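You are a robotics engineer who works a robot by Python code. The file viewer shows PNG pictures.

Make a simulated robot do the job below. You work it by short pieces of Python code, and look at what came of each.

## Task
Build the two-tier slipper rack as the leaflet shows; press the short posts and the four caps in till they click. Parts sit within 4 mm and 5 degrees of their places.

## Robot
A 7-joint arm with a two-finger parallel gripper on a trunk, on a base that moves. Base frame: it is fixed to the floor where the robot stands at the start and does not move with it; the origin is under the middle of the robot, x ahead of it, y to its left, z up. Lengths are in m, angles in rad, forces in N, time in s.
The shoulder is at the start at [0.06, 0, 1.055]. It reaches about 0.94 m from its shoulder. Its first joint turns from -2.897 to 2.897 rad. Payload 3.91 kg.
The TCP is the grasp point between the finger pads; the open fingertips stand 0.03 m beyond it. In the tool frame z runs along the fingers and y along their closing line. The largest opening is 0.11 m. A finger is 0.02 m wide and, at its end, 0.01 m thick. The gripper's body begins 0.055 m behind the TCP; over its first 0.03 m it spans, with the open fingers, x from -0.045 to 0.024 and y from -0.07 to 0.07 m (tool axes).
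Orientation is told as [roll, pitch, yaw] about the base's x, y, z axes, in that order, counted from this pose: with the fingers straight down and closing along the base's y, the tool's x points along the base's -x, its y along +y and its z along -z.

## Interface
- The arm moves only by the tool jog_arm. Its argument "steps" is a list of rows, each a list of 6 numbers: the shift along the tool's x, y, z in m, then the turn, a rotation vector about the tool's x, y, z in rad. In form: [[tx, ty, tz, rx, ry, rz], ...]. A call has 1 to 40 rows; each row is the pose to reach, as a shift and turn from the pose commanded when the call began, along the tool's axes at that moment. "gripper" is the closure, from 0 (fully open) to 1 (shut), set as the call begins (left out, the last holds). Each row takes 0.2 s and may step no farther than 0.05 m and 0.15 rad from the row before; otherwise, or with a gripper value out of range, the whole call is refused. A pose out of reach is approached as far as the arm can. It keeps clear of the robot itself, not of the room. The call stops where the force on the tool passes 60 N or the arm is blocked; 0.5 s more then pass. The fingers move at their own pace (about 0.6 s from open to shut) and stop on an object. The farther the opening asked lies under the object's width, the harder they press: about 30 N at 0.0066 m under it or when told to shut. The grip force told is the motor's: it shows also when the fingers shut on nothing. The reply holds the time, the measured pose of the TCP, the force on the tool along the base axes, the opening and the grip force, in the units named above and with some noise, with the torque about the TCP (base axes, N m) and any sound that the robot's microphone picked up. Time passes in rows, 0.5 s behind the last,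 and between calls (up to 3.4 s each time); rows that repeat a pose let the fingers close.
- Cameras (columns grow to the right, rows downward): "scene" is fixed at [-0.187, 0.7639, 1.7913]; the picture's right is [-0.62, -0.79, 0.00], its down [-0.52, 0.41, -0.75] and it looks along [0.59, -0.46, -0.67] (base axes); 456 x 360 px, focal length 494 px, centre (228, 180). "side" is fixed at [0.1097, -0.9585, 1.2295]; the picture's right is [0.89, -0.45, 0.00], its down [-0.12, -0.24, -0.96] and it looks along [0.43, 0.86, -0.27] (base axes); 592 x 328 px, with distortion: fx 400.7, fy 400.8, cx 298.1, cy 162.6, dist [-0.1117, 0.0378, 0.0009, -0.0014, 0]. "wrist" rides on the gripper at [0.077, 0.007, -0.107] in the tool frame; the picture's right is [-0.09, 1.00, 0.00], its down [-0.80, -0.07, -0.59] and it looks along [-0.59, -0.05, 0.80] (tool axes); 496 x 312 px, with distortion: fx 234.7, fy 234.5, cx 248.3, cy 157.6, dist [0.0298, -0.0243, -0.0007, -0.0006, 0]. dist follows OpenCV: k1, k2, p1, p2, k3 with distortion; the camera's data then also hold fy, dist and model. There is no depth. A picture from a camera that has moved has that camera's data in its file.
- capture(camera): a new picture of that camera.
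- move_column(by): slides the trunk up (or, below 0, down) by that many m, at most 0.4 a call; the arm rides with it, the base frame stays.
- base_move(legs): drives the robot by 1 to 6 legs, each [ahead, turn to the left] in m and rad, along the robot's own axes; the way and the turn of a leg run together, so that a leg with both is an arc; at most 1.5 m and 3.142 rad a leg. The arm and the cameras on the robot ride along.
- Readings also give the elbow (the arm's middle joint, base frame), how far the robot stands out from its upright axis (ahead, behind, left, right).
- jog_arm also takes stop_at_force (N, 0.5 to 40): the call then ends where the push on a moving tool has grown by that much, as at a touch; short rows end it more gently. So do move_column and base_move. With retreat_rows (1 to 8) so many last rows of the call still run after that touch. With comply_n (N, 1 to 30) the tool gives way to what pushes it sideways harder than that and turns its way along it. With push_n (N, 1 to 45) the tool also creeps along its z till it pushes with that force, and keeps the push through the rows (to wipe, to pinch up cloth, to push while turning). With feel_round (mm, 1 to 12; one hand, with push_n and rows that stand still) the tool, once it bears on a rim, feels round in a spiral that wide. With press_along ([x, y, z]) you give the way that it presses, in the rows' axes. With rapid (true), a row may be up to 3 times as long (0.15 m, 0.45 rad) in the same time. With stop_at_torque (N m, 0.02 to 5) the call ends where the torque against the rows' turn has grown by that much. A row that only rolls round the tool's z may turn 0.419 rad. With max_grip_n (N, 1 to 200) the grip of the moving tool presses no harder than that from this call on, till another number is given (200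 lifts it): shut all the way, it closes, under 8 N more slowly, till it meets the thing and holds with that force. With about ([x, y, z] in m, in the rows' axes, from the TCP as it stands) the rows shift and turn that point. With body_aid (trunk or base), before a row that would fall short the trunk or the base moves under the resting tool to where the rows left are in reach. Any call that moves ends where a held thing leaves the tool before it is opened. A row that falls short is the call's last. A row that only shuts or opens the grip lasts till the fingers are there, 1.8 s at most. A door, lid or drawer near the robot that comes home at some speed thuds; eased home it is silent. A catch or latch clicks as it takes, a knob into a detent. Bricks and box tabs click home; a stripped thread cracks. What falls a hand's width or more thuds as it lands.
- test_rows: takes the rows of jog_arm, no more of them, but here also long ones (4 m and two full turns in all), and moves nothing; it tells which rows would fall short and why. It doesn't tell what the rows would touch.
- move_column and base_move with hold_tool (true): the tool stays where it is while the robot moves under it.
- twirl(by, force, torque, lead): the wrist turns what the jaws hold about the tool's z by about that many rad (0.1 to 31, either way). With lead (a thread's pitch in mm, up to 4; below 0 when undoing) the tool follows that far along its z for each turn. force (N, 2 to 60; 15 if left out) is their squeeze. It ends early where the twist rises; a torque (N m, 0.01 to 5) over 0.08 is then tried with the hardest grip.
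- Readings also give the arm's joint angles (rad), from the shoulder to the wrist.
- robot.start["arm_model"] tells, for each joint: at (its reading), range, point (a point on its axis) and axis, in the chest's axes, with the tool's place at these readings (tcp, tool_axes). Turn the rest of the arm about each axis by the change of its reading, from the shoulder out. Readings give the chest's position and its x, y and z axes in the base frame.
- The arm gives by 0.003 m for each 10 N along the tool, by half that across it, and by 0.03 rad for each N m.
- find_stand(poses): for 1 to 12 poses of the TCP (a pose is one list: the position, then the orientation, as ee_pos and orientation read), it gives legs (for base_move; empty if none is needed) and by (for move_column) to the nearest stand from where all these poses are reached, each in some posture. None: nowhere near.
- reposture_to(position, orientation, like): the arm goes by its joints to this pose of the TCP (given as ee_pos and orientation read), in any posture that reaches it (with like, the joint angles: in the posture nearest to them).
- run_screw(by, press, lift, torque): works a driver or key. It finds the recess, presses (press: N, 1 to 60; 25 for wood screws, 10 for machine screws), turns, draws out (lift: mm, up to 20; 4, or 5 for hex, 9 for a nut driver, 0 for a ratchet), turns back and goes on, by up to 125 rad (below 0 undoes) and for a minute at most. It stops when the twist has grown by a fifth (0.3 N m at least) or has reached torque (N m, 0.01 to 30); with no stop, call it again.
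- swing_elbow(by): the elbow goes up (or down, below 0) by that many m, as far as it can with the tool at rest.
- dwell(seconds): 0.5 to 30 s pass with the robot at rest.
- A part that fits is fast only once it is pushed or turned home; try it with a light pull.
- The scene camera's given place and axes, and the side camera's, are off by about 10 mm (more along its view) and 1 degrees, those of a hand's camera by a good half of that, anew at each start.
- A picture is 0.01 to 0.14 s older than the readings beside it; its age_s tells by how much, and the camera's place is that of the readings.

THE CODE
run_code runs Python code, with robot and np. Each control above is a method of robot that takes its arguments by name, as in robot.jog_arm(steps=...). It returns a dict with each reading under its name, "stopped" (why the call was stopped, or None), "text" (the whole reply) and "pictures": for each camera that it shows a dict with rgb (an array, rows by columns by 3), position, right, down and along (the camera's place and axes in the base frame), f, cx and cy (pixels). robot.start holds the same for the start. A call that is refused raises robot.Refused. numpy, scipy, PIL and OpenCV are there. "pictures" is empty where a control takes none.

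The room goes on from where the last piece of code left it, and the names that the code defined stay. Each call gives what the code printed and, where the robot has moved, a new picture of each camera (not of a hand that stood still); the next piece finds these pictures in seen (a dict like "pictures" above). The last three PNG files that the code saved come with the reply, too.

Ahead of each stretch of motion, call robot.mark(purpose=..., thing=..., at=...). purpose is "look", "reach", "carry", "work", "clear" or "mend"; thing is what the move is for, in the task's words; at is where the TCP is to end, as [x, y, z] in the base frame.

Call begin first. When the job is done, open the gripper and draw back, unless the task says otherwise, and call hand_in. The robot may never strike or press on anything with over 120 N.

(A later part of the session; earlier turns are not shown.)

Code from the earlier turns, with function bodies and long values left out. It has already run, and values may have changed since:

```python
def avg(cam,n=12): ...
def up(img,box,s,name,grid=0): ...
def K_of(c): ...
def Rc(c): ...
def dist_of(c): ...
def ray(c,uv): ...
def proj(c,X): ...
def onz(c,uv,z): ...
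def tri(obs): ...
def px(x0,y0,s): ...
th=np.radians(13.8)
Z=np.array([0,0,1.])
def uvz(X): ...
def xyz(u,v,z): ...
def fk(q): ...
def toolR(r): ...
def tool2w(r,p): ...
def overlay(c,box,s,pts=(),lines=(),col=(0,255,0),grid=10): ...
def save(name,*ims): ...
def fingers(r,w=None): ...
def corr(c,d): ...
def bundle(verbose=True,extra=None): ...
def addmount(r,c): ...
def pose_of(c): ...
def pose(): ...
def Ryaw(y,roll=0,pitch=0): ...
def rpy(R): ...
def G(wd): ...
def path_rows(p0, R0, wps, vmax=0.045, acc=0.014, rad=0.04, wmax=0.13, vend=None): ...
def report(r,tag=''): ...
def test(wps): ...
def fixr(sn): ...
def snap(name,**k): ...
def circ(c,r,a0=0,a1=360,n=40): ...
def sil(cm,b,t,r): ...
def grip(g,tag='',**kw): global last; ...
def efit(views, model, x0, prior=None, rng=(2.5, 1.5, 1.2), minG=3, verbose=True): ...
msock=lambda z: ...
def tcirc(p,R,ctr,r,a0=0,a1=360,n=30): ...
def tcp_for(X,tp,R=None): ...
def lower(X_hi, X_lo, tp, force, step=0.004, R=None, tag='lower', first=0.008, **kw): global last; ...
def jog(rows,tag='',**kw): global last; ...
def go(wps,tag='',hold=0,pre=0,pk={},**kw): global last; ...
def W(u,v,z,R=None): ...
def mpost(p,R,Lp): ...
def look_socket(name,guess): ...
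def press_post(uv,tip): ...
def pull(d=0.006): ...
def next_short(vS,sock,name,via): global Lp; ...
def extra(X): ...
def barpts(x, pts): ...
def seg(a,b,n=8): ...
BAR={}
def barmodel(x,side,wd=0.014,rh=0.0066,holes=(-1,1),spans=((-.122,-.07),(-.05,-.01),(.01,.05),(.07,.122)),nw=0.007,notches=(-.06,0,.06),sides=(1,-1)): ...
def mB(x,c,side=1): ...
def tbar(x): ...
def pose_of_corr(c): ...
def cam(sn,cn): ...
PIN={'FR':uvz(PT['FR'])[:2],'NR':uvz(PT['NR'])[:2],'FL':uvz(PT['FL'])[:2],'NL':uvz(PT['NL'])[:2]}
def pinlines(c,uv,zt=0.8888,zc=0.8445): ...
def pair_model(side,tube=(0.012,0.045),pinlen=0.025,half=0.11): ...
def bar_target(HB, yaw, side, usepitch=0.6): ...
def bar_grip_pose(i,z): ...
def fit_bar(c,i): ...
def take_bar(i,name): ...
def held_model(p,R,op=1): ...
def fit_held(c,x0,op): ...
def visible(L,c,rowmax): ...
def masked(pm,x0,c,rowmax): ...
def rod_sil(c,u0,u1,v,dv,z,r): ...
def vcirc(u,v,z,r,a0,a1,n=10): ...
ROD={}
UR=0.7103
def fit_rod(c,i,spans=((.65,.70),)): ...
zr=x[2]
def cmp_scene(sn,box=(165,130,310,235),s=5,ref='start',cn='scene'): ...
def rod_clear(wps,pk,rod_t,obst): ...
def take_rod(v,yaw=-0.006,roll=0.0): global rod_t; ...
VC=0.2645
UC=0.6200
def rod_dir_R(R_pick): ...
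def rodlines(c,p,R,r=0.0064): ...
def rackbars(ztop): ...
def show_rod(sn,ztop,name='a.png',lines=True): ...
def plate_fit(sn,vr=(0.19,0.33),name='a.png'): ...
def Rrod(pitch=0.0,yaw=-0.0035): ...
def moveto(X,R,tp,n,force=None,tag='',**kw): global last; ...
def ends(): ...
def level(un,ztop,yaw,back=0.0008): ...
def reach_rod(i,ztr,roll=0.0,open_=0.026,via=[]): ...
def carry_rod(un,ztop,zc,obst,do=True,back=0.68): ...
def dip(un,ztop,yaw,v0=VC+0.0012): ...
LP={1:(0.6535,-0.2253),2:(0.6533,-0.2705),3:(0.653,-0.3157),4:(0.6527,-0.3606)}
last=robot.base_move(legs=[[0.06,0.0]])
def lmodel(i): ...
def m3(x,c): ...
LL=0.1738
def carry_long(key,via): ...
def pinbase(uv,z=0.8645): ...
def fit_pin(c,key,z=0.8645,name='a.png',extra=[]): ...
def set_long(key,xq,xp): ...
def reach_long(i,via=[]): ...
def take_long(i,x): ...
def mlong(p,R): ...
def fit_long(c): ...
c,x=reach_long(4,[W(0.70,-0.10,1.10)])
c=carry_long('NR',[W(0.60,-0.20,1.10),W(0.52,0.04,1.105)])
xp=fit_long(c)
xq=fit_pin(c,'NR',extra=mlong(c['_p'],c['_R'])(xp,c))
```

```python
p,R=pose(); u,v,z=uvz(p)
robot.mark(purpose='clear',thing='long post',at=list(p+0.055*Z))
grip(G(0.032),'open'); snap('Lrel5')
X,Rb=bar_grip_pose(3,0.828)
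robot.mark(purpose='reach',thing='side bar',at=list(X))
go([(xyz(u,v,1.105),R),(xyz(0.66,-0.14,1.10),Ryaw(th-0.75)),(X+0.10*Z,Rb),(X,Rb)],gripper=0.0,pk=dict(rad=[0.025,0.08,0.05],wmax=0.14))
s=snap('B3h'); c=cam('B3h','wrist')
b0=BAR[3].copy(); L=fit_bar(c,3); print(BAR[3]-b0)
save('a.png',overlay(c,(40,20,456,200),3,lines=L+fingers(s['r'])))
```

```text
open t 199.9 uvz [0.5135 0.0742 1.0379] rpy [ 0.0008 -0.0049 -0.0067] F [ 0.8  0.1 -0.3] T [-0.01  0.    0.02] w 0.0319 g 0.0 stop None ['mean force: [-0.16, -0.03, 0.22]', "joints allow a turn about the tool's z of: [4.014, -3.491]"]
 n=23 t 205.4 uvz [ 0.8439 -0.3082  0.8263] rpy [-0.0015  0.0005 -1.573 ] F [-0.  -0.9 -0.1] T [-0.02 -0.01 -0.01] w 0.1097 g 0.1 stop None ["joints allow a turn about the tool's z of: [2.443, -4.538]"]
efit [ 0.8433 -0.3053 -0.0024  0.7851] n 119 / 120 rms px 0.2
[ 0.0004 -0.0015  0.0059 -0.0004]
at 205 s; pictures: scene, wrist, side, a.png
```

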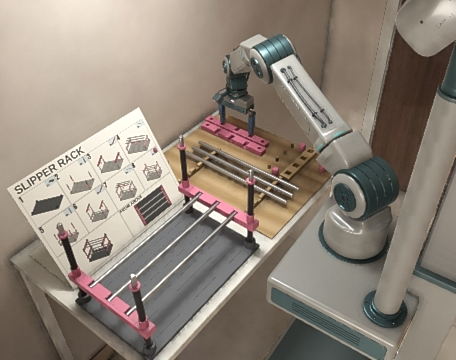

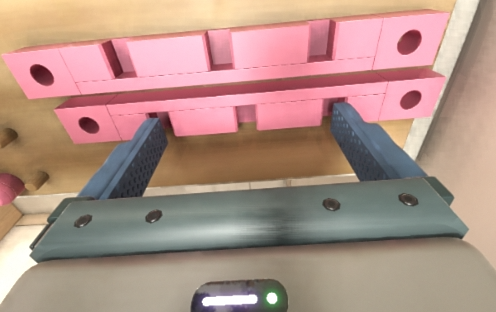

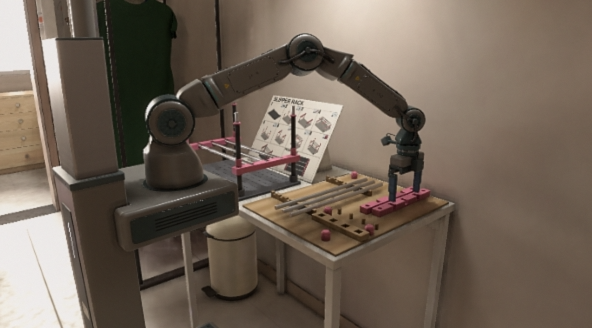

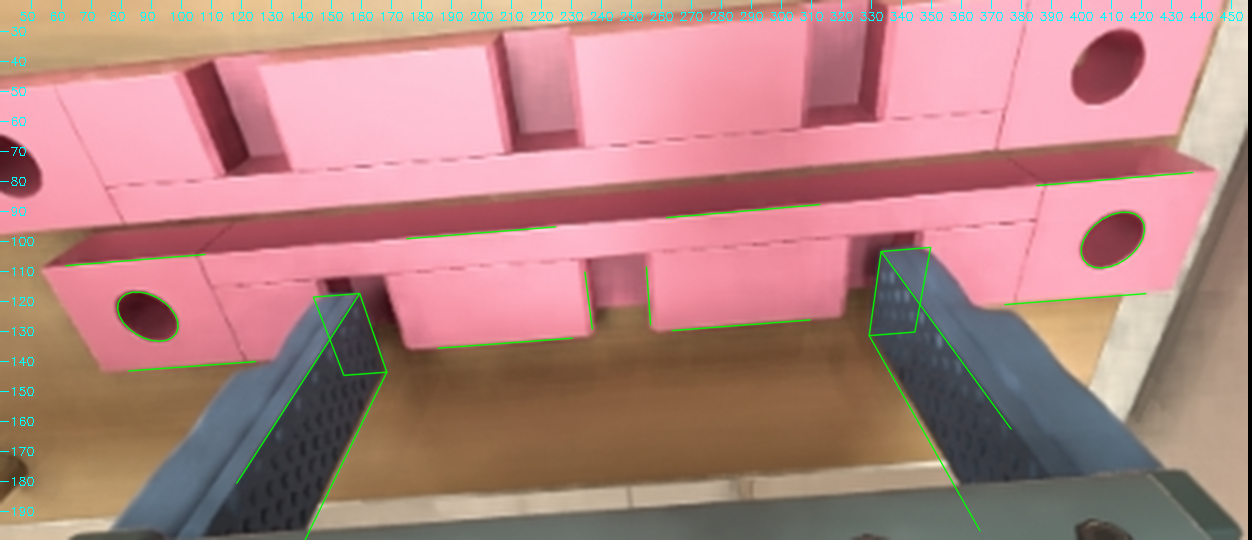

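```python
take_bar(3,'B3g')
HB=fit_held(cam('B3g','wrist'),[0.007,0,0.019,0,0,0],-1)
Rr=Ryaw(th-0.002-np.pi/2)
p,R=pose(); u,v,_=uvz(p)
tg=xyz(0.6205,0.4543-HB[0],1.098)
wps=[(xyz(u,v,0.90),R),(xyz(0.70,-0.12,1.112),Rr),(xyz(0.6205,0.15,1.112),Rr),(xyz(0.6205,0.41,1.112),Rr),(tg,Rr)]
print(test(wps))
robot.mark(purpose='carry',thing='side bar',at=list(tg))
go(wps,pk=dict(rad=[0.05,0.08,0.08,0.03],vmax=0.045,acc=0.012))
s=snap('B3p'); c=cam('B3p','wrist')
HB=fit_held(c,HB,-1)
pm=pair_model(1,tube=(0.012,0.06),pinlen=0.017)
L=pm([0.6205,0.4543,-0.002,1.004],c)
save('a.png',overlay(c,(60,30,180,150),6,lines=L),overlay(c,(320,15,440,135),6,lines=L))
```

```text
lower t 206.9 uvz [ 0.8437 -0.3123  0.8064] rpy [ 0.0006  0.0016 -1.5743] F [-0.3  0.1 -0.2] T [-0.02 -0.   -0.04] w 0.1097 g 0.3 stop None ["joints allow a turn about the tool's z of: [2.443, -4.538]"]
   point at [ 0.8437 -0.3123  0.8064]
shut t 207.9 uvz [ 0.8435 -0.3126  0.8063] rpy [ 0.0009  0.0018 -1.5741] F [-1.1 -1.1  1. ] T [-0.04 -0.28 -0.04] w 0.1056 g 30.2 stop None ['mean force: [-0.06, 0.18, 0.45]', "joints allow a turn about the tool's z of: [2.443, -4.538]"]
efit [ 0.0071 -0.      0.0205  0.0018  0.0014 -0.004 ] n 126 / 152 rms px 0.22
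every row is in reach
 n=25 t 213.4 uvz [0.622  0.4476 1.0961] rpy [ 0.0007 -0.0052 -1.5742] F [-0.  -0.9 -1.5] T [-0.01  0.01  0.  ] w 0.1056 g 30.1 stop None ["joints allow a turn about the tool's z of: [0.524, -6.109]"]
efit [ 0.0069  0.0012  0.0205  0.0077  0.0147 -0.0049] n 147 / 152 rms px 0.36
at 213 s; pictures: scene, wrist, side, a.png
```

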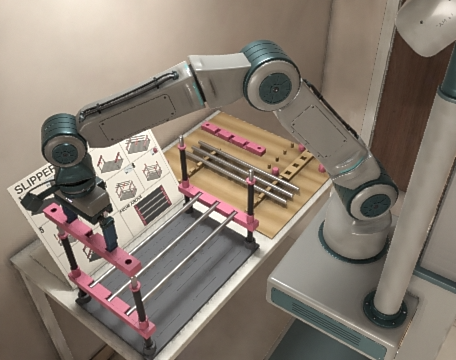

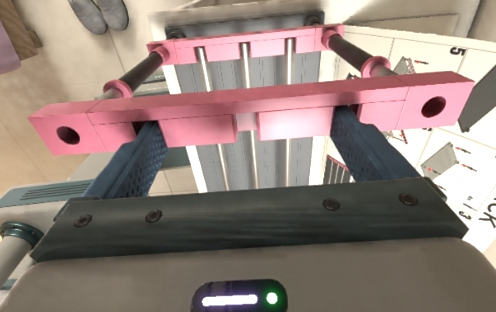

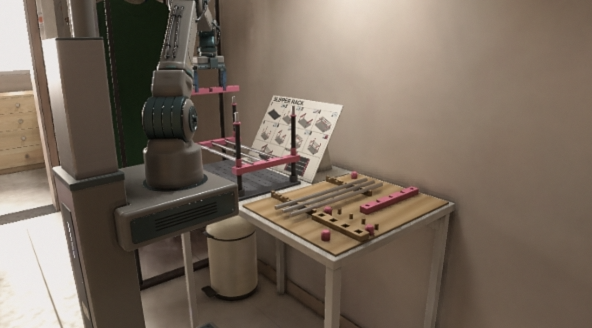

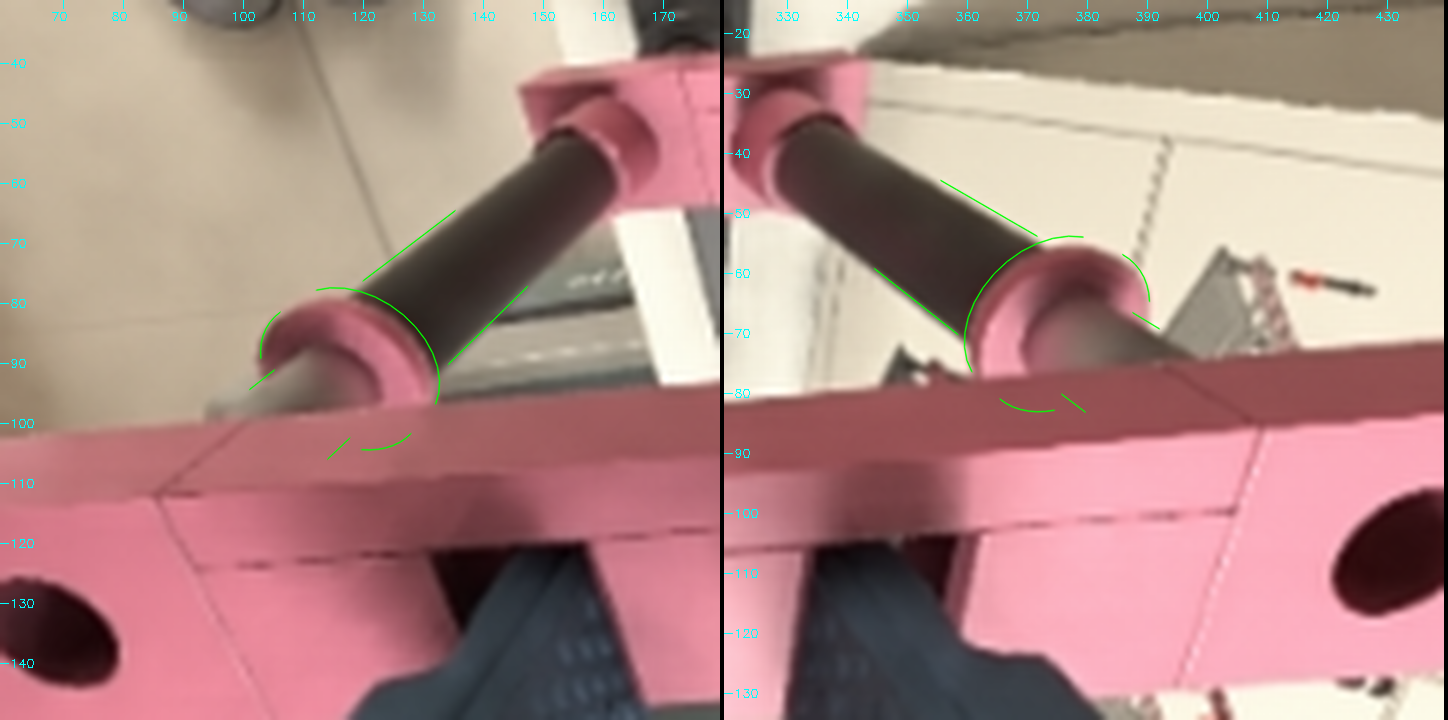

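```python
def held_model(p,R,op=1):
    def m(x,c):
        f=tbar(x); t=np.linspace(0,2*np.pi,30); L=[]
        for hs in (-1,1): L.append(np.stack([hs*.11+.0065*np.cos(t),.0065*np.sin(t),0*t],1))
        for a0,a1 in ((-.122,-.09),(-.045,-.012),(.012,.045),(.09,.122)): L.append(seg([a0,.014,0],[a1,.014,0]))
        for sg in (1,-1): L.append(seg([sg*.007,-op*.003,0],[sg*.007,op*.012,0],4))
        return [p+f(l)@R.T for l in L]
    return m
def fit_held(c,x0,op):
    x0=np.array(x0,float); x0[5]=-0.005
    return efit([c],held_model(c['_p'],c['_R'],op),x0,[.005,.005,.005,.05,.05,.0005],rng=(2.5,1.5,1.2))
for sn in ['B3g','B3p']: HB=fit_held(cam(sn,'wrist'),[0.007,0,0.02,0,0,0],-1)
def pair2(x,c):
    L=[]
    for k in (0,1):
        X=xyz(x[2*k],x[2*k+1],x[4]); B=xyz(x[5]+(k-.5)*0.22,x[6]+(k-.5)*0.22*x[7],0.8645); ax=(X-B)/np.linalg.norm(X-B)
        d=uvz(c['position']-X); ac=np.degrees(np.arctan2(d[1],d[0]))
        L+=[circ(X,.011,ac+85,ac+130,8),circ(X,.011,ac-130,ac-85,8),circ(X-.005*Z,.011,ac-70,ac-25,8),circ(X-.005*Z,.011,ac-25,ac+25,8),circ(X-.005*Z,.011,ac+25,ac+70,8)]
        L+=sil(c,X+.009*ax,X+0.016*ax,.006)+sil(c,X-.022*ax,X-.095*ax,.0079)
    return L
def fit_pair(c,vv,rowmax):
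    x0=[0.5105,vv,0.7305,vv,1.004,0.6205,vv,-0.002]
    m=masked(pair2,x0,c,rowmax)
    x=efit([c],m,x0,[.004,.004,.004,.004,.0015,.003,.003,.01],rng=(2.5,2,1.2))
    L=m(x,c); save('a.png',overlay(c,(85,35,180,125),7,lines=L),overlay(c,(315,20,410,110),7,lines=L))
    f=tbar(HB); print('holes (bottom)',[uvz(c['_p']+c['_R']@f([a_,0,-.02])[0]) for a_ in (-.11,.11)])
    return x
x2=fit_pair(c,0.4535,([100,400],[98,74]))
```

```text
efit [ 0.0071 -0.      0.0205  0.0016  0.0012 -0.0049] n 100 / 100 rms px 0.21
efit [ 0.007   0.0013  0.0204  0.0083  0.0158 -0.0049] n 97 / 100 rms px 0.36
efit [ 0.5091  0.4532  0.7313  0.4529  1.0024  0.6213  0.4533 -0.0064] n 118 / 120 rms px 0.28
holes (bottom) [array([0.513 , 0.4555, 1.0573]), array([0.733 , 0.4529, 1.054 ])]
at 213 s; pictures: a.png
```

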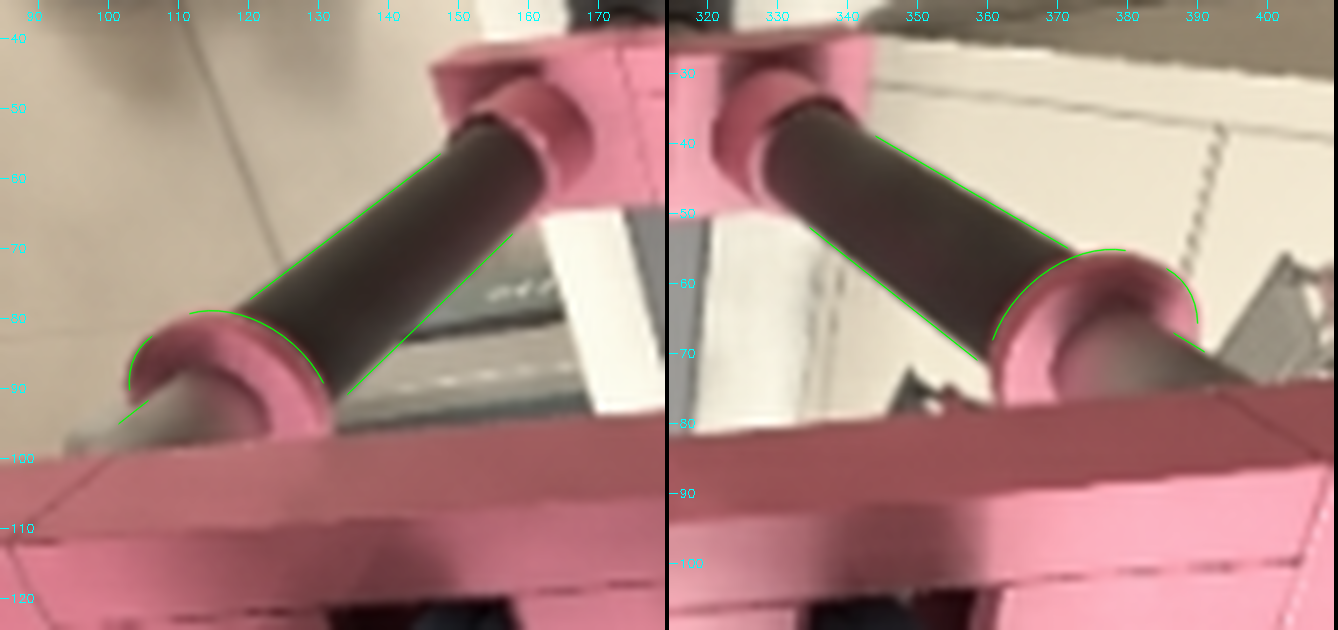

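```python
def fit_held(c,x0,op):
    x0=np.array(x0,float); x0[5]=-0.005; x0[1]=0
    return efit([c],held_model(c['_p'],c['_R'],op),x0,[.005,.00003,.005,.05,.05,.0005],rng=(2.5,1.5,1.2))
for sn in ['B3g','B3p']: HB=fit_held(cam(sn,'wrist'),[0.007,0,0.02,0,0,0],-1)
ims=[]
for sn in ['B3g','B3p']:
    c_=cam(sn,'wrist'); L=held_model(c_['_p'],c_['_R'],-1)(HB,c_)
    ims+=[overlay(c_,(45,105,95,155),7,lines=L),overlay(c_,(410,75,460,125),7,lines=L)]
save('a.png',*ims)
```

```text
efit [ 0.0071 -0.      0.0205  0.0018  0.0017 -0.0049] n 100 / 100 rms px 0.21
efit [ 0.007   0.      0.0203  0.0019  0.0023 -0.0049] n 95 / 100 rms px 0.29
at 213 s; pictures: a.png
```

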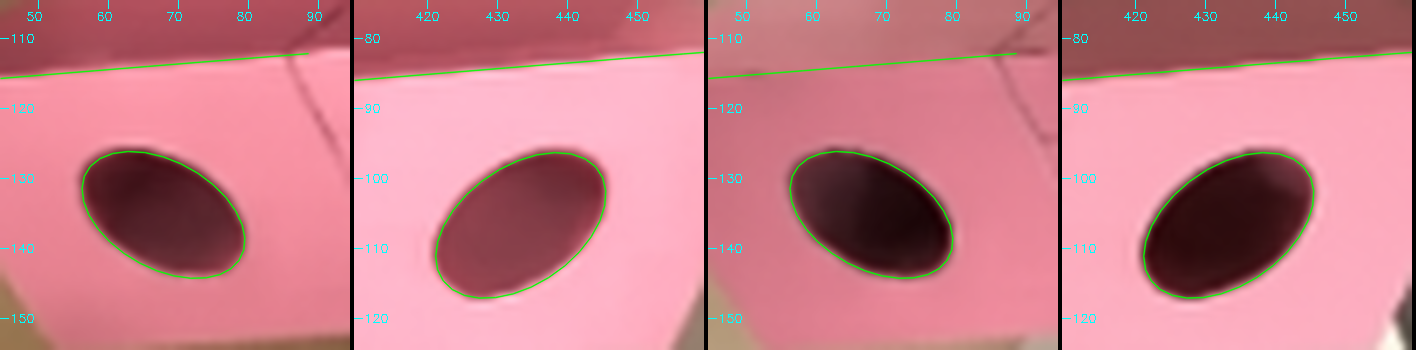

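```python
def set_bar(x2,sn):
    uc,vc=(x2[0]+x2[2])/2,(x2[1]+x2[3])/2; yaw=(x2[3]-x2[1])/0.22
    Rt=bar_target(HB,yaw,1); tp=tbar(HB)([0,0,-.02])[0]
    robot.mark(purpose='carry',thing='side bar',at=list(tcp_for(xyz(uc,vc,1.004),tp,Rt)))
    p,R=lower(xyz(uc,vc,1.043),xyz(uc,vc,0.9995),tp,5,R=Rt,step=0.004)
    s=snap(sn); c=cam(sn,'wrist')
    save('b.png',overlay(c,(20,50,180,190),4),overlay(c,(320,30,480,170),4))
set_bar(x2,'B3d')
save('a.png',overlay(cam('B3d','scene'),(30,190,170,350),7))
```

```text
lower t 216.8 uvz [0.6202 0.4468 1.0448] rpy [ 0.0016  0.0029 -1.5731] F [-0.1 -0.6  0.1] T [ 0.02 -0.01  0.  ] w 0.1056 g 29.8 stop stopped in row 13: the force on the tool changed by as much as was asked; the commanded pose now lies on the row's line, as far along as the tool got ["joints allow a turn about the tool's z of: [1.222, -6.109]", "stopped in row 13: the force on the tool changed by as much as was asked; the commanded pose now lies on the row's line, as far along as the tool got"]
   point at [0.6203 0.4539 1.0045]
at 217 s; pictures: scene, wrist, side, b.png, a.png
```

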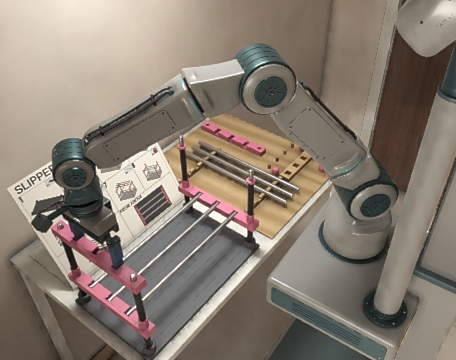

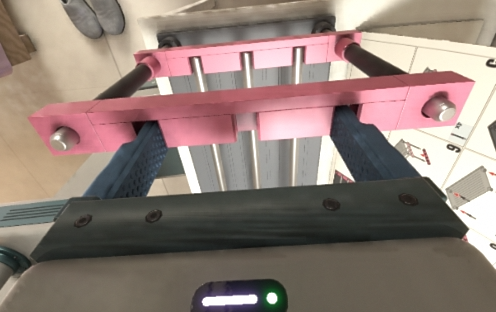

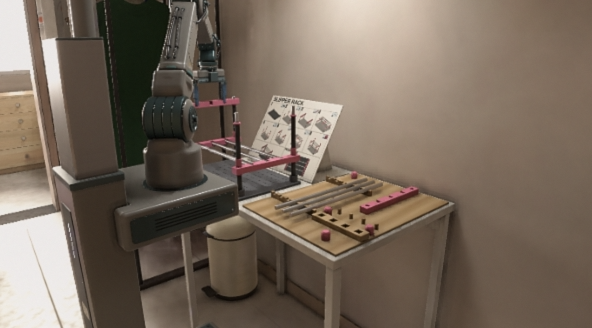

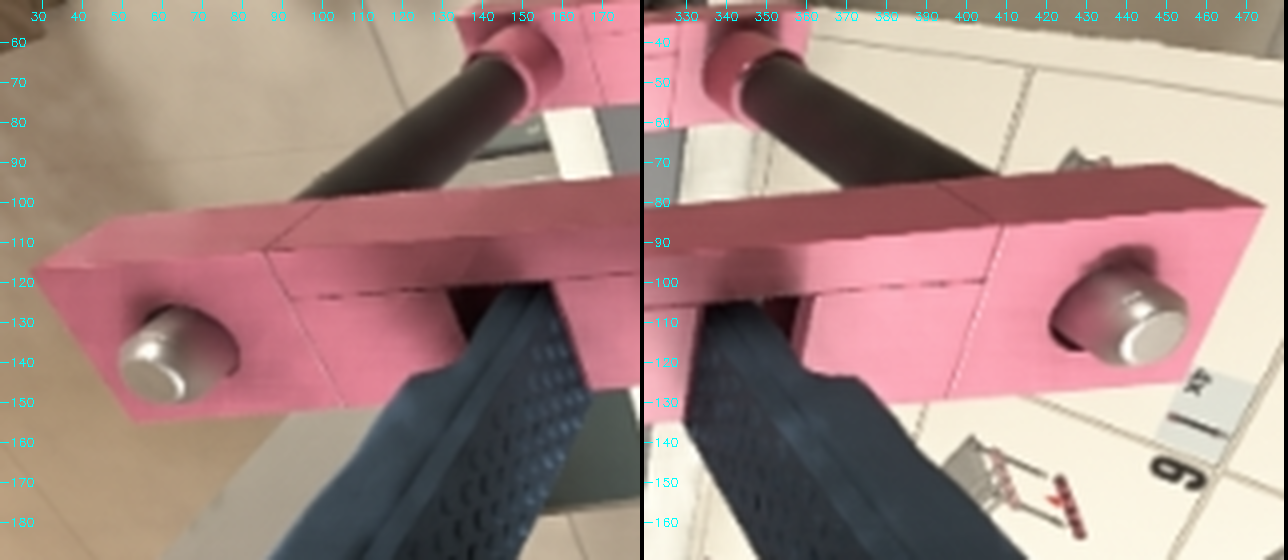

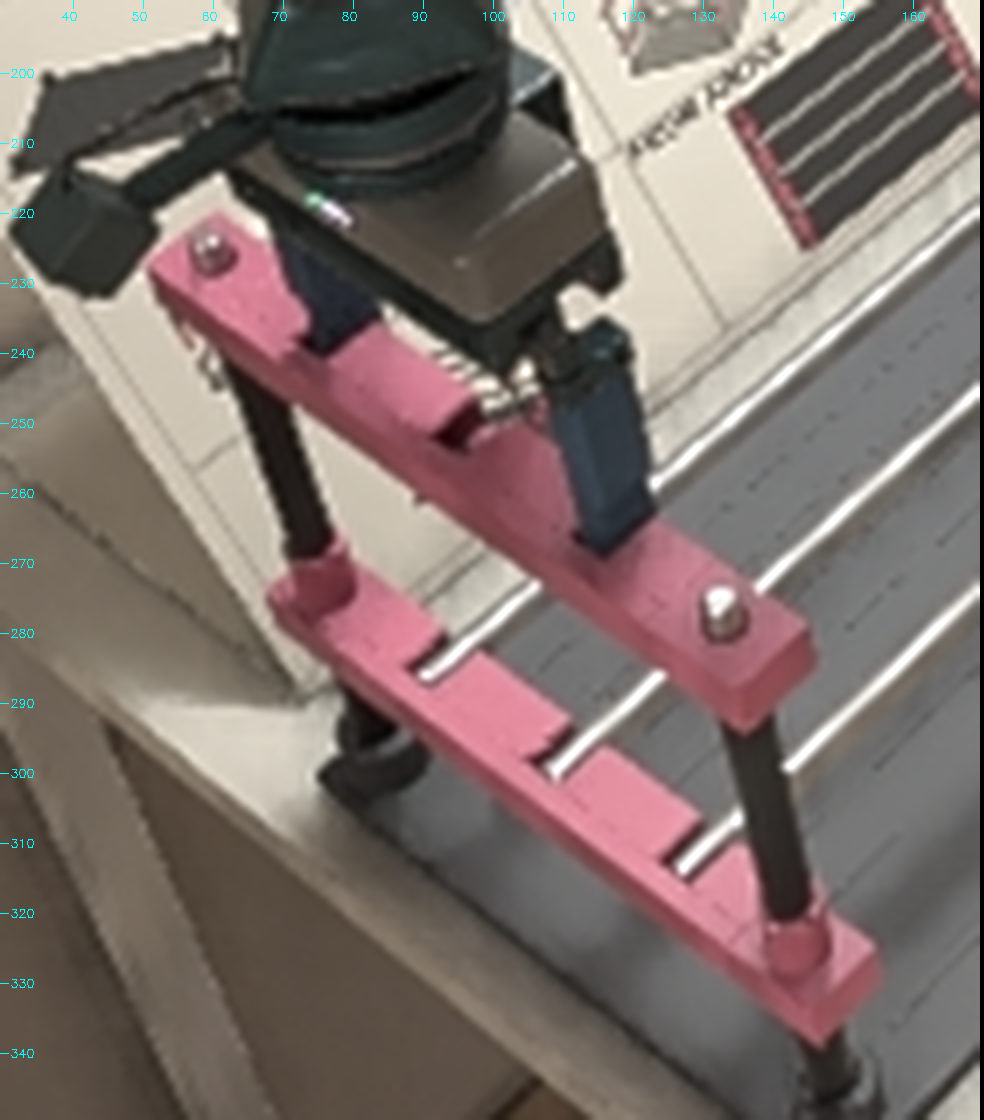

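```python
fit_bar(cam('B3h','wrist'),2)
p,R=pose(); u,v,z=uvz(p)
robot.mark(purpose='clear',thing='side bar',at=list(p+0.05*Z))
grip(0.0,'open'); snap('B3r')
X,Rb=bar_grip_pose(2,0.828)
robot.mark(purpose='reach',thing='side bar',at=list(X))
go([(xyz(u,v,1.105),R),(xyz(0.66,-0.04,1.105),Rb),(X+0.11*Z,Rb),(X,Rb)],pk=dict(rad=[0.03,0.07,0.05]))
s=snap('B2h'); c=cam('B2h','wrist')
b0=BAR[2].copy(); L=fit_bar(c,2); print(BAR[2]-b0)
save('a.png',overlay(c,(40,20,456,200),3,lines=L+fingers(s['r'])))
```

```text
efit [ 0.8313 -0.2694 -0.0031  0.785 ] n 118 / 120 rms px 0.28
open t 217.3 uvz [0.6193 0.4462 1.0445] rpy [ 0.0015  0.0024 -1.574 ] F [ 0.9 -0.5 -0.1] T [-0.05  0.02  0.01] w 0.1101 g 0.1 stop None ['mean force: [-0.3, 0.04, 0.31]', "joints allow a turn about the tool's z of: [1.222, -6.109]"]
 n=24 t 222.6 uvz [ 0.8317 -0.2607  0.8245] rpy [ 0.0012  0.0064 -1.5747] F [-0.4  0.6 -1. ] T [ 0.03 -0.01  0.01] w 0.1101 g 0.1 stop None ["joints allow a turn about the tool's z of: [2.443, -4.712]"]
efit [ 0.8307 -0.2693 -0.0044  0.7849] n 113 / 120 rms px 0.2
[-0.0006  0.     -0.0014 -0.    ]
at 223 s; pictures: scene, wrist, side, a.png
```

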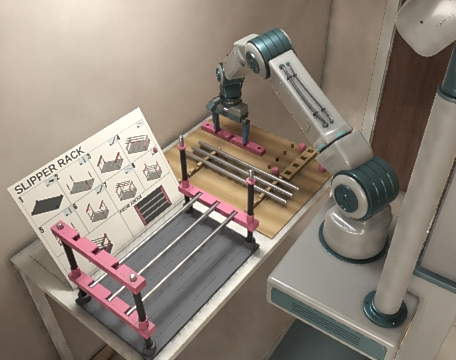

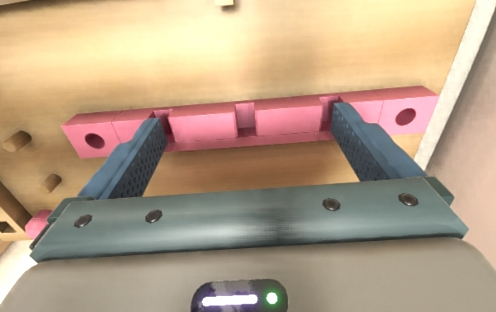

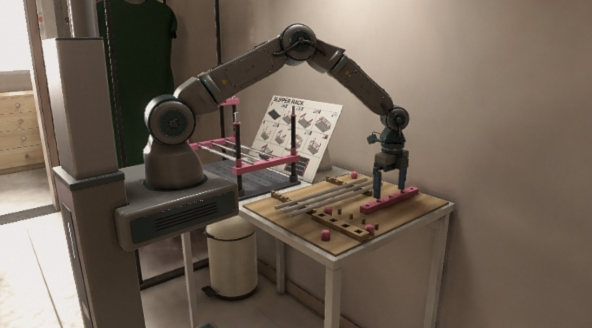

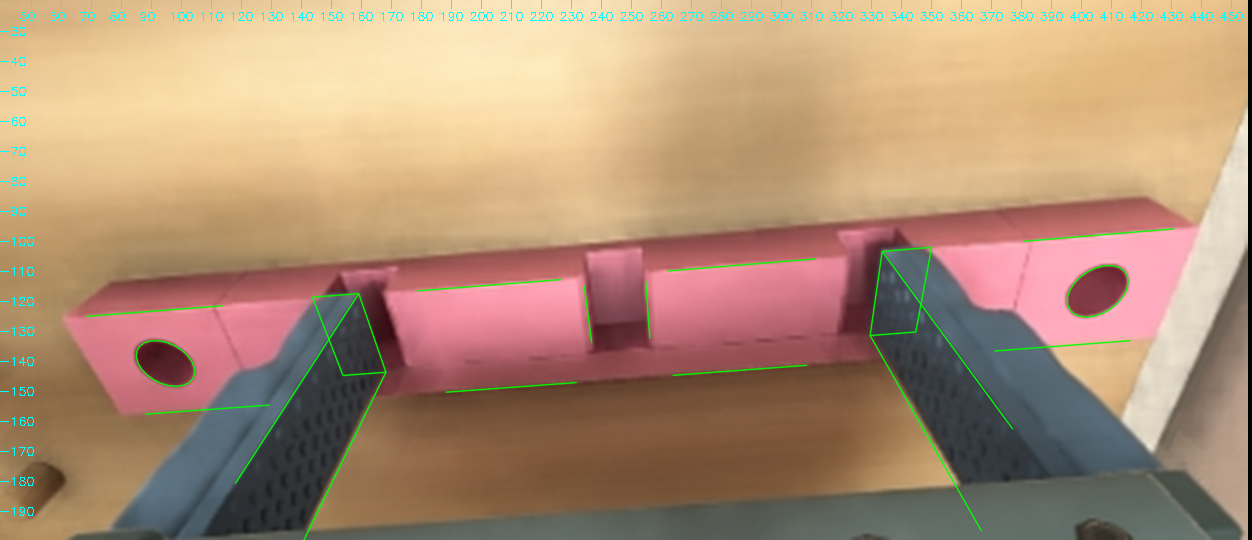

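```python
take_bar(2,'B2g')
HB=fit_held(cam('B2g','wrist'),[-0.007,0,0.0195,0,0,0],1)
p,R=pose(); u,v,_=uvz(p)
tg=xyz(0.6200,0.0740-HB[0],1.096)
wps=[(xyz(u,v,0.90),R),(xyz(0.68,-0.09,1.112),Rr),(xyz(0.622,0.05,1.112),Rr),(tg,Rr)]
robot.mark(purpose='carry',thing='side bar',at=list(tg))
go(wps,pk=dict(rad=[0.05,0.06,0.03],vmax=0.045,acc=0.012))
s=snap('B2p'); c=cam('B2p','wrist')
HB=fit_held(c,HB,1)
x2=fit_pair(c,0.074,([100,400],[119,95]))
```

```text
lower t 223.9 uvz [ 0.833  -0.2618  0.8064] rpy [-0.0077 -0.0014 -1.574 ] F [-0.8 -0.  -1.2] T [0.02 0.01 0.03] w 0.1101 g 0.1 stop None ["joints allow a turn about the tool's z of: [2.443, -4.712]"]
   point at [ 0.833  -0.2618  0.8064]
shut t 224.9 uvz [ 0.833  -0.2634  0.8054] rpy [-0.0034 -0.0054 -1.576 ] F [-1.   0.9  1.9] T [ 0.04  0.07 -0.01] w 0.1055 g 30.1 stop None ['mean force: [0.07, 0.1, 0.39]', "joints allow a turn about the tool's z of: [2.443, -4.712]"]
efit [-0.0067  0.      0.0201  0.0016 -0.0019 -0.005 ] n 98 / 100 rms px 0.22
 n=16 t 228.6 uvz [0.6187 0.0801 1.0957] rpy [ 0.0023  0.0021 -1.5664] F [ 0.5 -0.5 -0.8] T [ 0.   -0.03 -0.01] w 0.1055 g 30.1 stop None ["joints allow a turn about the tool's z of: [1.047, -4.712]"]
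efit [-0.0068 -0.      0.02    0.0012 -0.0019 -0.0048] n 99 / 100 rms px 0.3
efit [ 0.5081  0.0732  0.7322  0.0726  1.      0.62    0.0748 -0.0092] n 132 / 136 rms px 0.31
holes (bottom) [array([0.5089, 0.0729, 1.0552]), array([0.7289, 0.0736, 1.0562])]
at 229 s; pictures: scene, wrist, side, a.png
```

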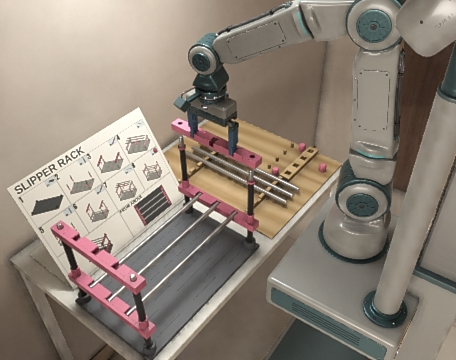

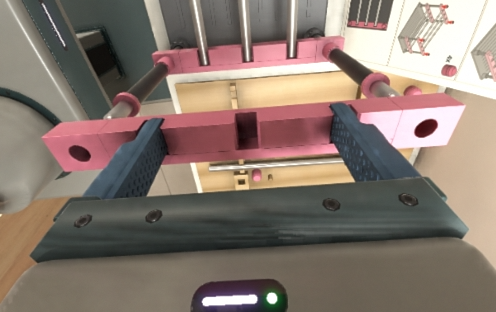

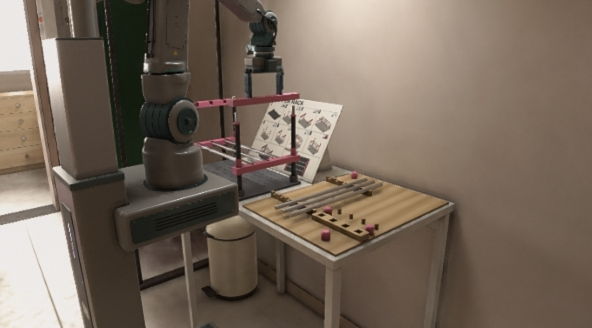

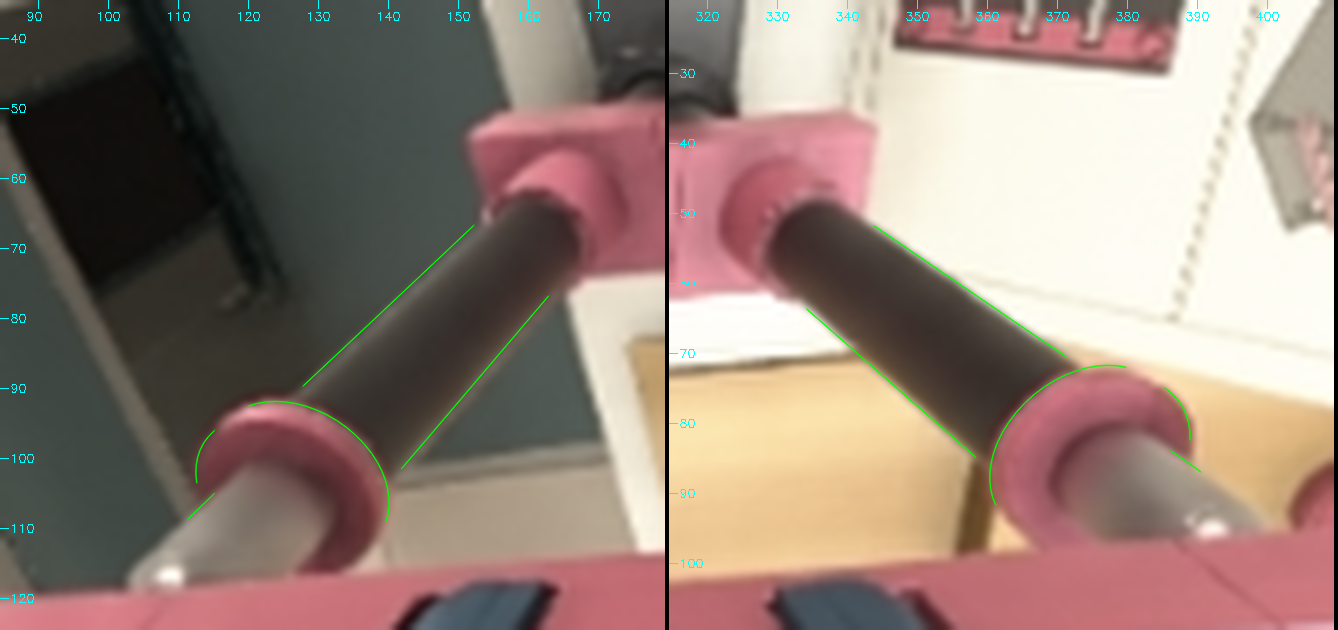

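```python
def rescale(x2,c):
    C=uvz(c['position']); k=0.22/(x2[2]-x2[0]); o=x2.copy()
    for i in (0,1): o[2*i:2*i+2]=C[:2]+(x2[2*i:2*i+2]-C[:2])*k
    o[4]=C[2]+(x2[4]-C[2])*k; return o
x2=rescale(x2,c); print(x2)
set_bar(x2,'B2d')
save('a.png',overlay(cam('B2d','side'),(190,70,320,200),8))
```

```text
[ 0.5103  0.0747  0.7303  0.0741  1.0037  0.62    0.0748 -0.0092]
lower t 232.0 uvz [0.6175 0.0806 1.0437] rpy [-0.0034  0.     -1.5762] F [ 0.8 -0.7  0.2] T [ 0.   -0.04 -0.03] w 0.1055 g 29.7 stop stopped in row 13: the force on the tool changed by as much as was asked; the commanded pose now lies on the row's line, as far along as the tool got ["joints allow a turn about the tool's z of: [1.222, -4.712]", "stopped in row 13: the force on the tool changed by as much as was asked; the commanded pose now lies on the row's line, as far along as the tool got"]
   point at [0.6174 0.0736 1.0037]
at 232 s; pictures: scene, wrist, side, b.png, a.png
```

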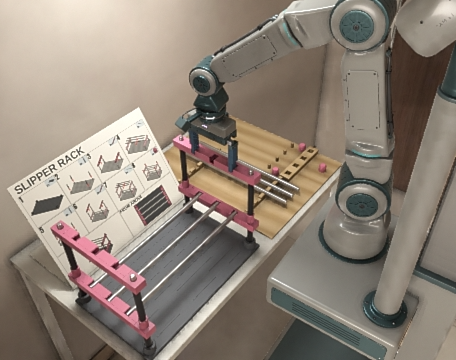

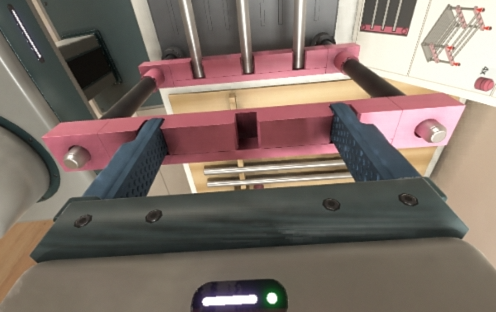

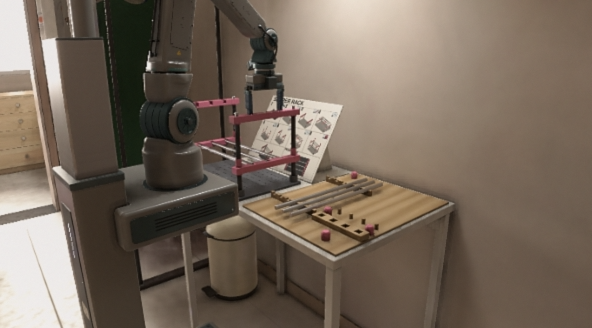

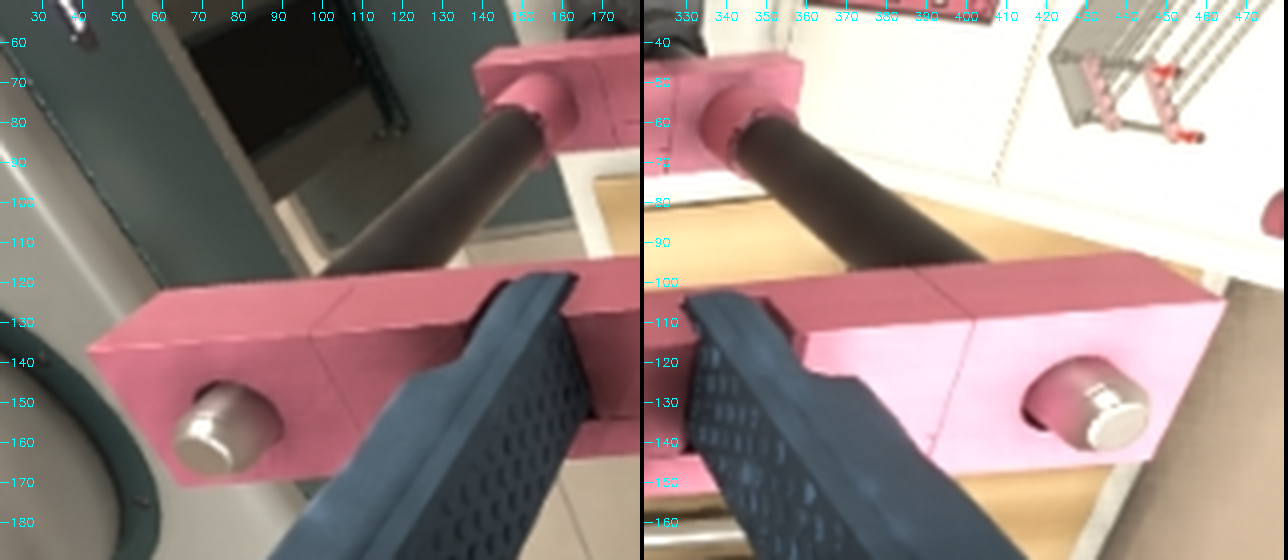

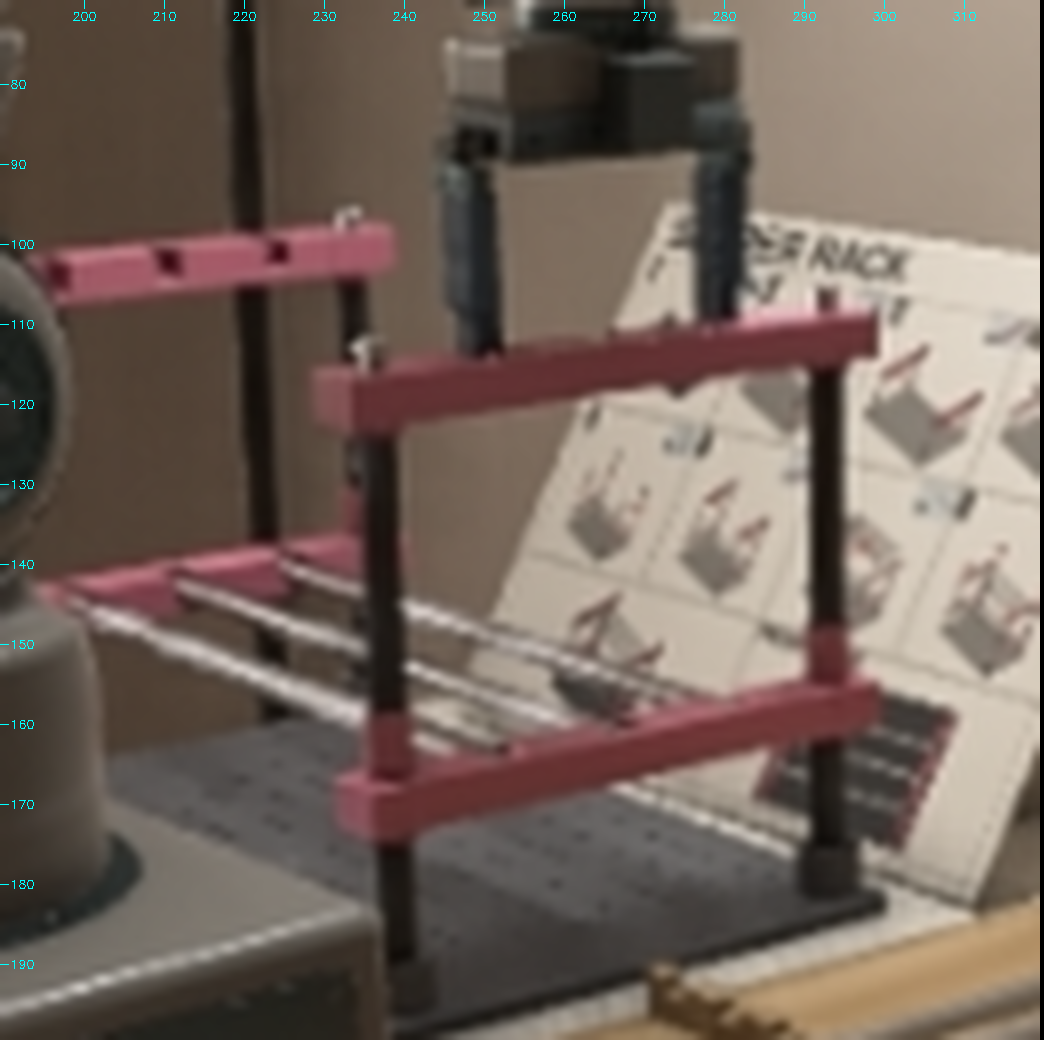

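```python
def rod_hover(i,wps,gr=None,rad=None):
    Rp=Ryaw(th-0.006); tp=np.array([0,0,0.023]); C=xyz(UR,ROD[i][0],zr); H=tcp_for(C,tp,Rp)+0.024*Z
    robot.mark(purpose='reach',thing='rod',at=list(tcp_for(C,tp,Rp)))
    kw={} if gr is None else dict(gripper=gr)
    go(wps+[(H+0.13*Z,Rp),(H,Rp)],pk=dict(rad=rad,wmax=0.14),**kw)
    sn='R%dh'%i; s=snap(sn); c=cam(sn,'wrist')
    m=lambda x,c:rod_sil(c,.65,.695,x[0],x[1],zr,x[2])
    x=efit([c],m,[ROD[i][0],-0.006,0.0064],[.005,.005,.0003],rng=(4,2,1.2))
    save('a.png',overlay(c,(120,0,380,200),3,lines=m(x,c)+fingers(s['r'])),overlay(cam(sn,'scene'),(165,130,310,235),5,lines=[vcirc(0.5147,ROD[k][0]+.001,zr,.0065,0,360,16) for k in range(i,6)]))
    return x
p,R=pose(); u,v,z=uvz(p)
robot.mark(purpose='clear',thing='side bar',at=list(p+0.04*Z))
grip(0.0,'open'); snap('B2r')
go([(p+0.04*Z,R)],pk=dict(acc=0.02))
x=rod_hover(3,[(xyz(0.635,0.03,1.10),Ryaw(th-1.45)),(xyz(0.69,-0.09,1.085),Ryaw(th-0.7))],gr=G(0.026),rad=[0.03,0.05,0.05])
```

```text
open t 232.5 uvz [0.6175 0.0806 1.0435] rpy [-0.0036 -0.0002 -1.5761] F [-0.   0.2 -0.1] T [ 0.03  0.02 -0.02] w 0.11 g 0.1 stop None ['mean force: [0.53, -0.07, 0.09]', "joints allow a turn about the tool's z of: [1.222, -4.712]"]
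 n=3 t 233.5 uvz [0.6181 0.0807 1.0836] rpy [-0.0032  0.0006 -1.5756] F [-1.2 -0.3  0.3] T [-0.04 -0.02 -0.03] w 0.11 g 0.1 stop None ["joints allow a turn about the tool's z of: [1.047, -4.712]"]
 n=19 t 237.7 uvz [ 0.7124 -0.1082  0.8299] rpy [ 0.0008  0.0029 -0.0097] F [-0.5 -0.5  0.6] T [ 0.03 -0.03 -0.02] w 0.0255 g 0.1 stop None ["joints allow a turn about the tool's z of: [4.189, -3.665]"]
efit [-0.1084 -0.0041  0.0065] n 23 / 24 rms px 0.13
at 238 s; pictures: scene, wrist, side, a.png
```

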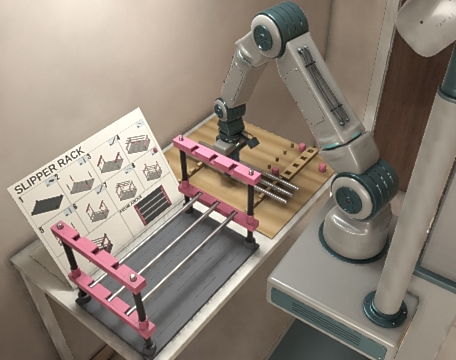

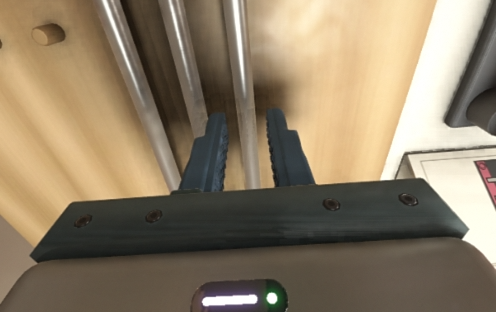

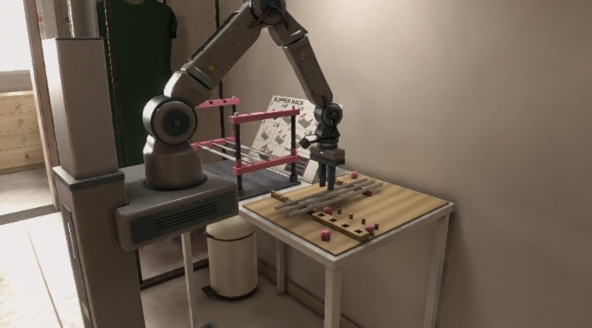

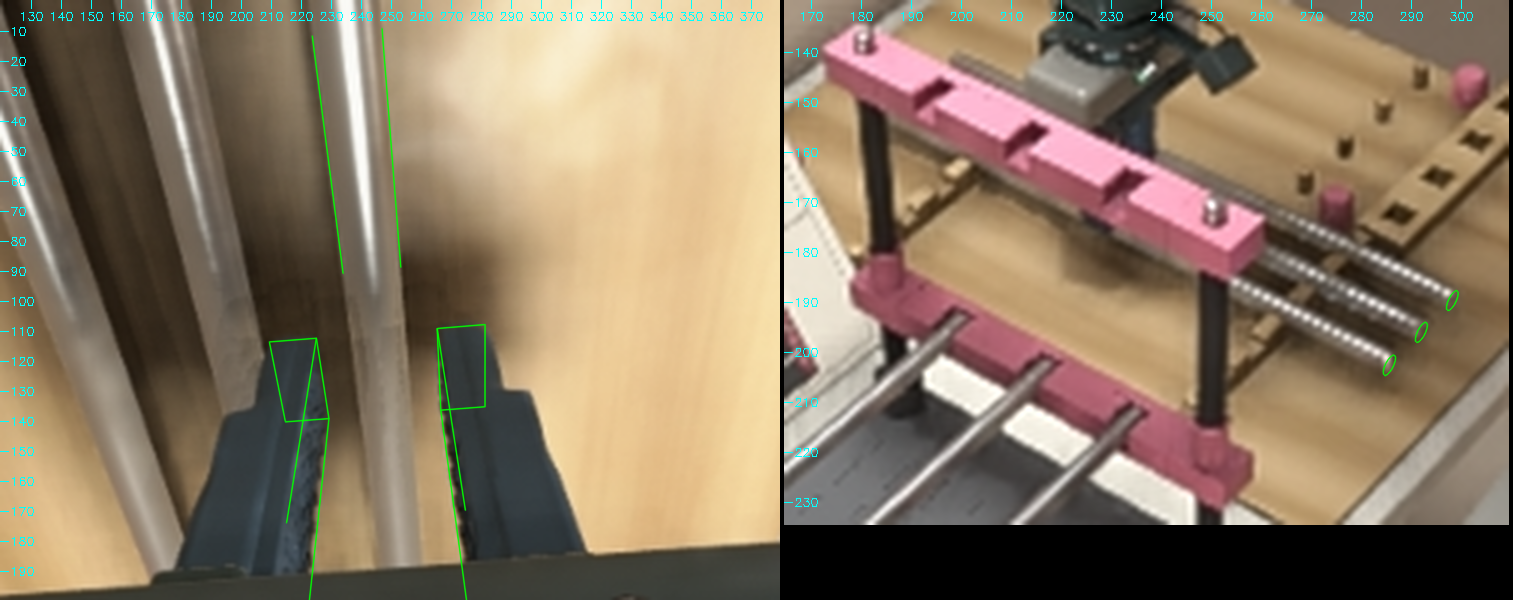

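```python
ZT=1.024
OB2={k:(PIN[k][0],PIN[k][1],1.036,0.011) for k in PIN}
for j,uu in enumerate(np.linspace(0.495,0.745,11)): OB2['bar%d'%j]=(uu,0.074,ZT,0.016)
def carry_rod2(un,do=True):
    p,R=pose(); u,v,z=uvz(p)
    Rt=Rrod(0.035); tg=tcp_for(xyz(un,0.2645,ZT+0.0205),rod_t,Rt)
    wps=[(xyz(u,v,0.90),Ryaw(th-0.007)),(xyz(0.69,v,1.115),Ryaw(th-0.35)),(xyz(un,VC-0.02,1.112),Rt),(tg,Rt)]
    pk=dict(rad=[0.05,0.06,0.035],vmax=0.042,acc=0.011,wmax=0.135)
    n,cl=rod_clear(wps,pk,rod_t,OB2); print(n,cl,test(wps))
    if not do: return
    assert min(v_ for k,v_ in cl.items() if k[:3]!='bar')>0.018 and min(cl.values())>0.004
    robot.mark(purpose='carry',thing='rod',at=list(tg))
    return go(wps,pk=pk)
def peg_check(sn):
    c=cam(sn,'wrist'); x0=[0.6535,-0.2253]
    m=lambda x,c:[circ(xyz(x[0],x[1],0.783),.0058,-150,-10,12)]+sil(c,xyz(x[0],x[1],.769),xyz(x[0],x[1],.78),.0058)
    q=np.round(proj(c,xyz(*x0,.775))[0]).astype(int)
    return overlay(c,(max(q[0]-30,0),max(q[1]-30,0),q[0]+30,q[1]+30),8,lines=m(x0,c))
p,R=take_rod(x[0]); snap('R3g')
carry_rod2(0.6795)
snap('R3p'); ends()
def rackbars(ztop):
    return barmodel([UC,0.0742,-0.002,ztop],1)+barmodel([UC+.0008,0.4542,-0.002,ztop],-1)
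show_rod('R3p',ZT,'b.png'); show_rod('R3p',ZT,'c.png',False)
xx,y=plate_fit('R3p',vr=(0.12,0.30))
```

```text
n=3 t 238.7 uvz [ 0.7112 -0.1104  0.805 ] rpy [ 0.0032  0.0048 -0.0027] F [-0.5  0.3 -0.3] T [-0.01  0.01  0.  ] w 0.0255 g 0.1 stop None ["joints allow a turn about the tool's z of: [4.189, -3.665]"]
shut t 239.2 uvz [ 0.7103 -0.109   0.8063] rpy [ 0.0074 -0.0007  0.0006] F [ 0.1  0.1 -0.3] T [-0.01  0.08  0.01] w 0.0118 g 30.0 stop None ['mean force: [-0.09, 0.04, -0.06]', "joints allow a turn about the tool's z of: [4.189, -3.665]"]
rod in tool [0.     0.     0.0236]
24 {'leaflet': 0.133, 'FR': 0.035, 'NR': 0.05, 'FL': 0.037, 'NL': 0.147, 'bar0': 0.064, 'bar1': 0.062, 'bar2': 0.062, 'bar3': 0.062, 'bar4': 0.062, 'bar5': 0.039, 'bar6': 0.017, 'bar7': 0.008, 'bar8': 0.008, 'bar9': 0.023, 'bar10': 0.046} every row is in reach
 n=24 t 244.5 uvz [0.6796 0.2656 1.0659] rpy [ 0.0024  0.029  -1.5708] F [ 0.2 -0.4 -0.7] T [-0.01  0.01 -0.01] w 0.0118 g 30.0 stop None ["joints allow a turn about the tool's z of: [1.047, -6.109]"]
   right [0.6797 0.0714 1.0366] mid [0.6797 0.2663 1.0423] left [0.6797 0.4613 1.048 ]
efit [ 0.6203 -0.0026  0.1296] n 50 / 50 rms px 0.1
efit [-0.0002  0.0049  0.0236  0.0064] n 47 / 48 rms px 0.29
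at 244 s; pictures: scene, wrist, side, b.png, c.png, a.png
```

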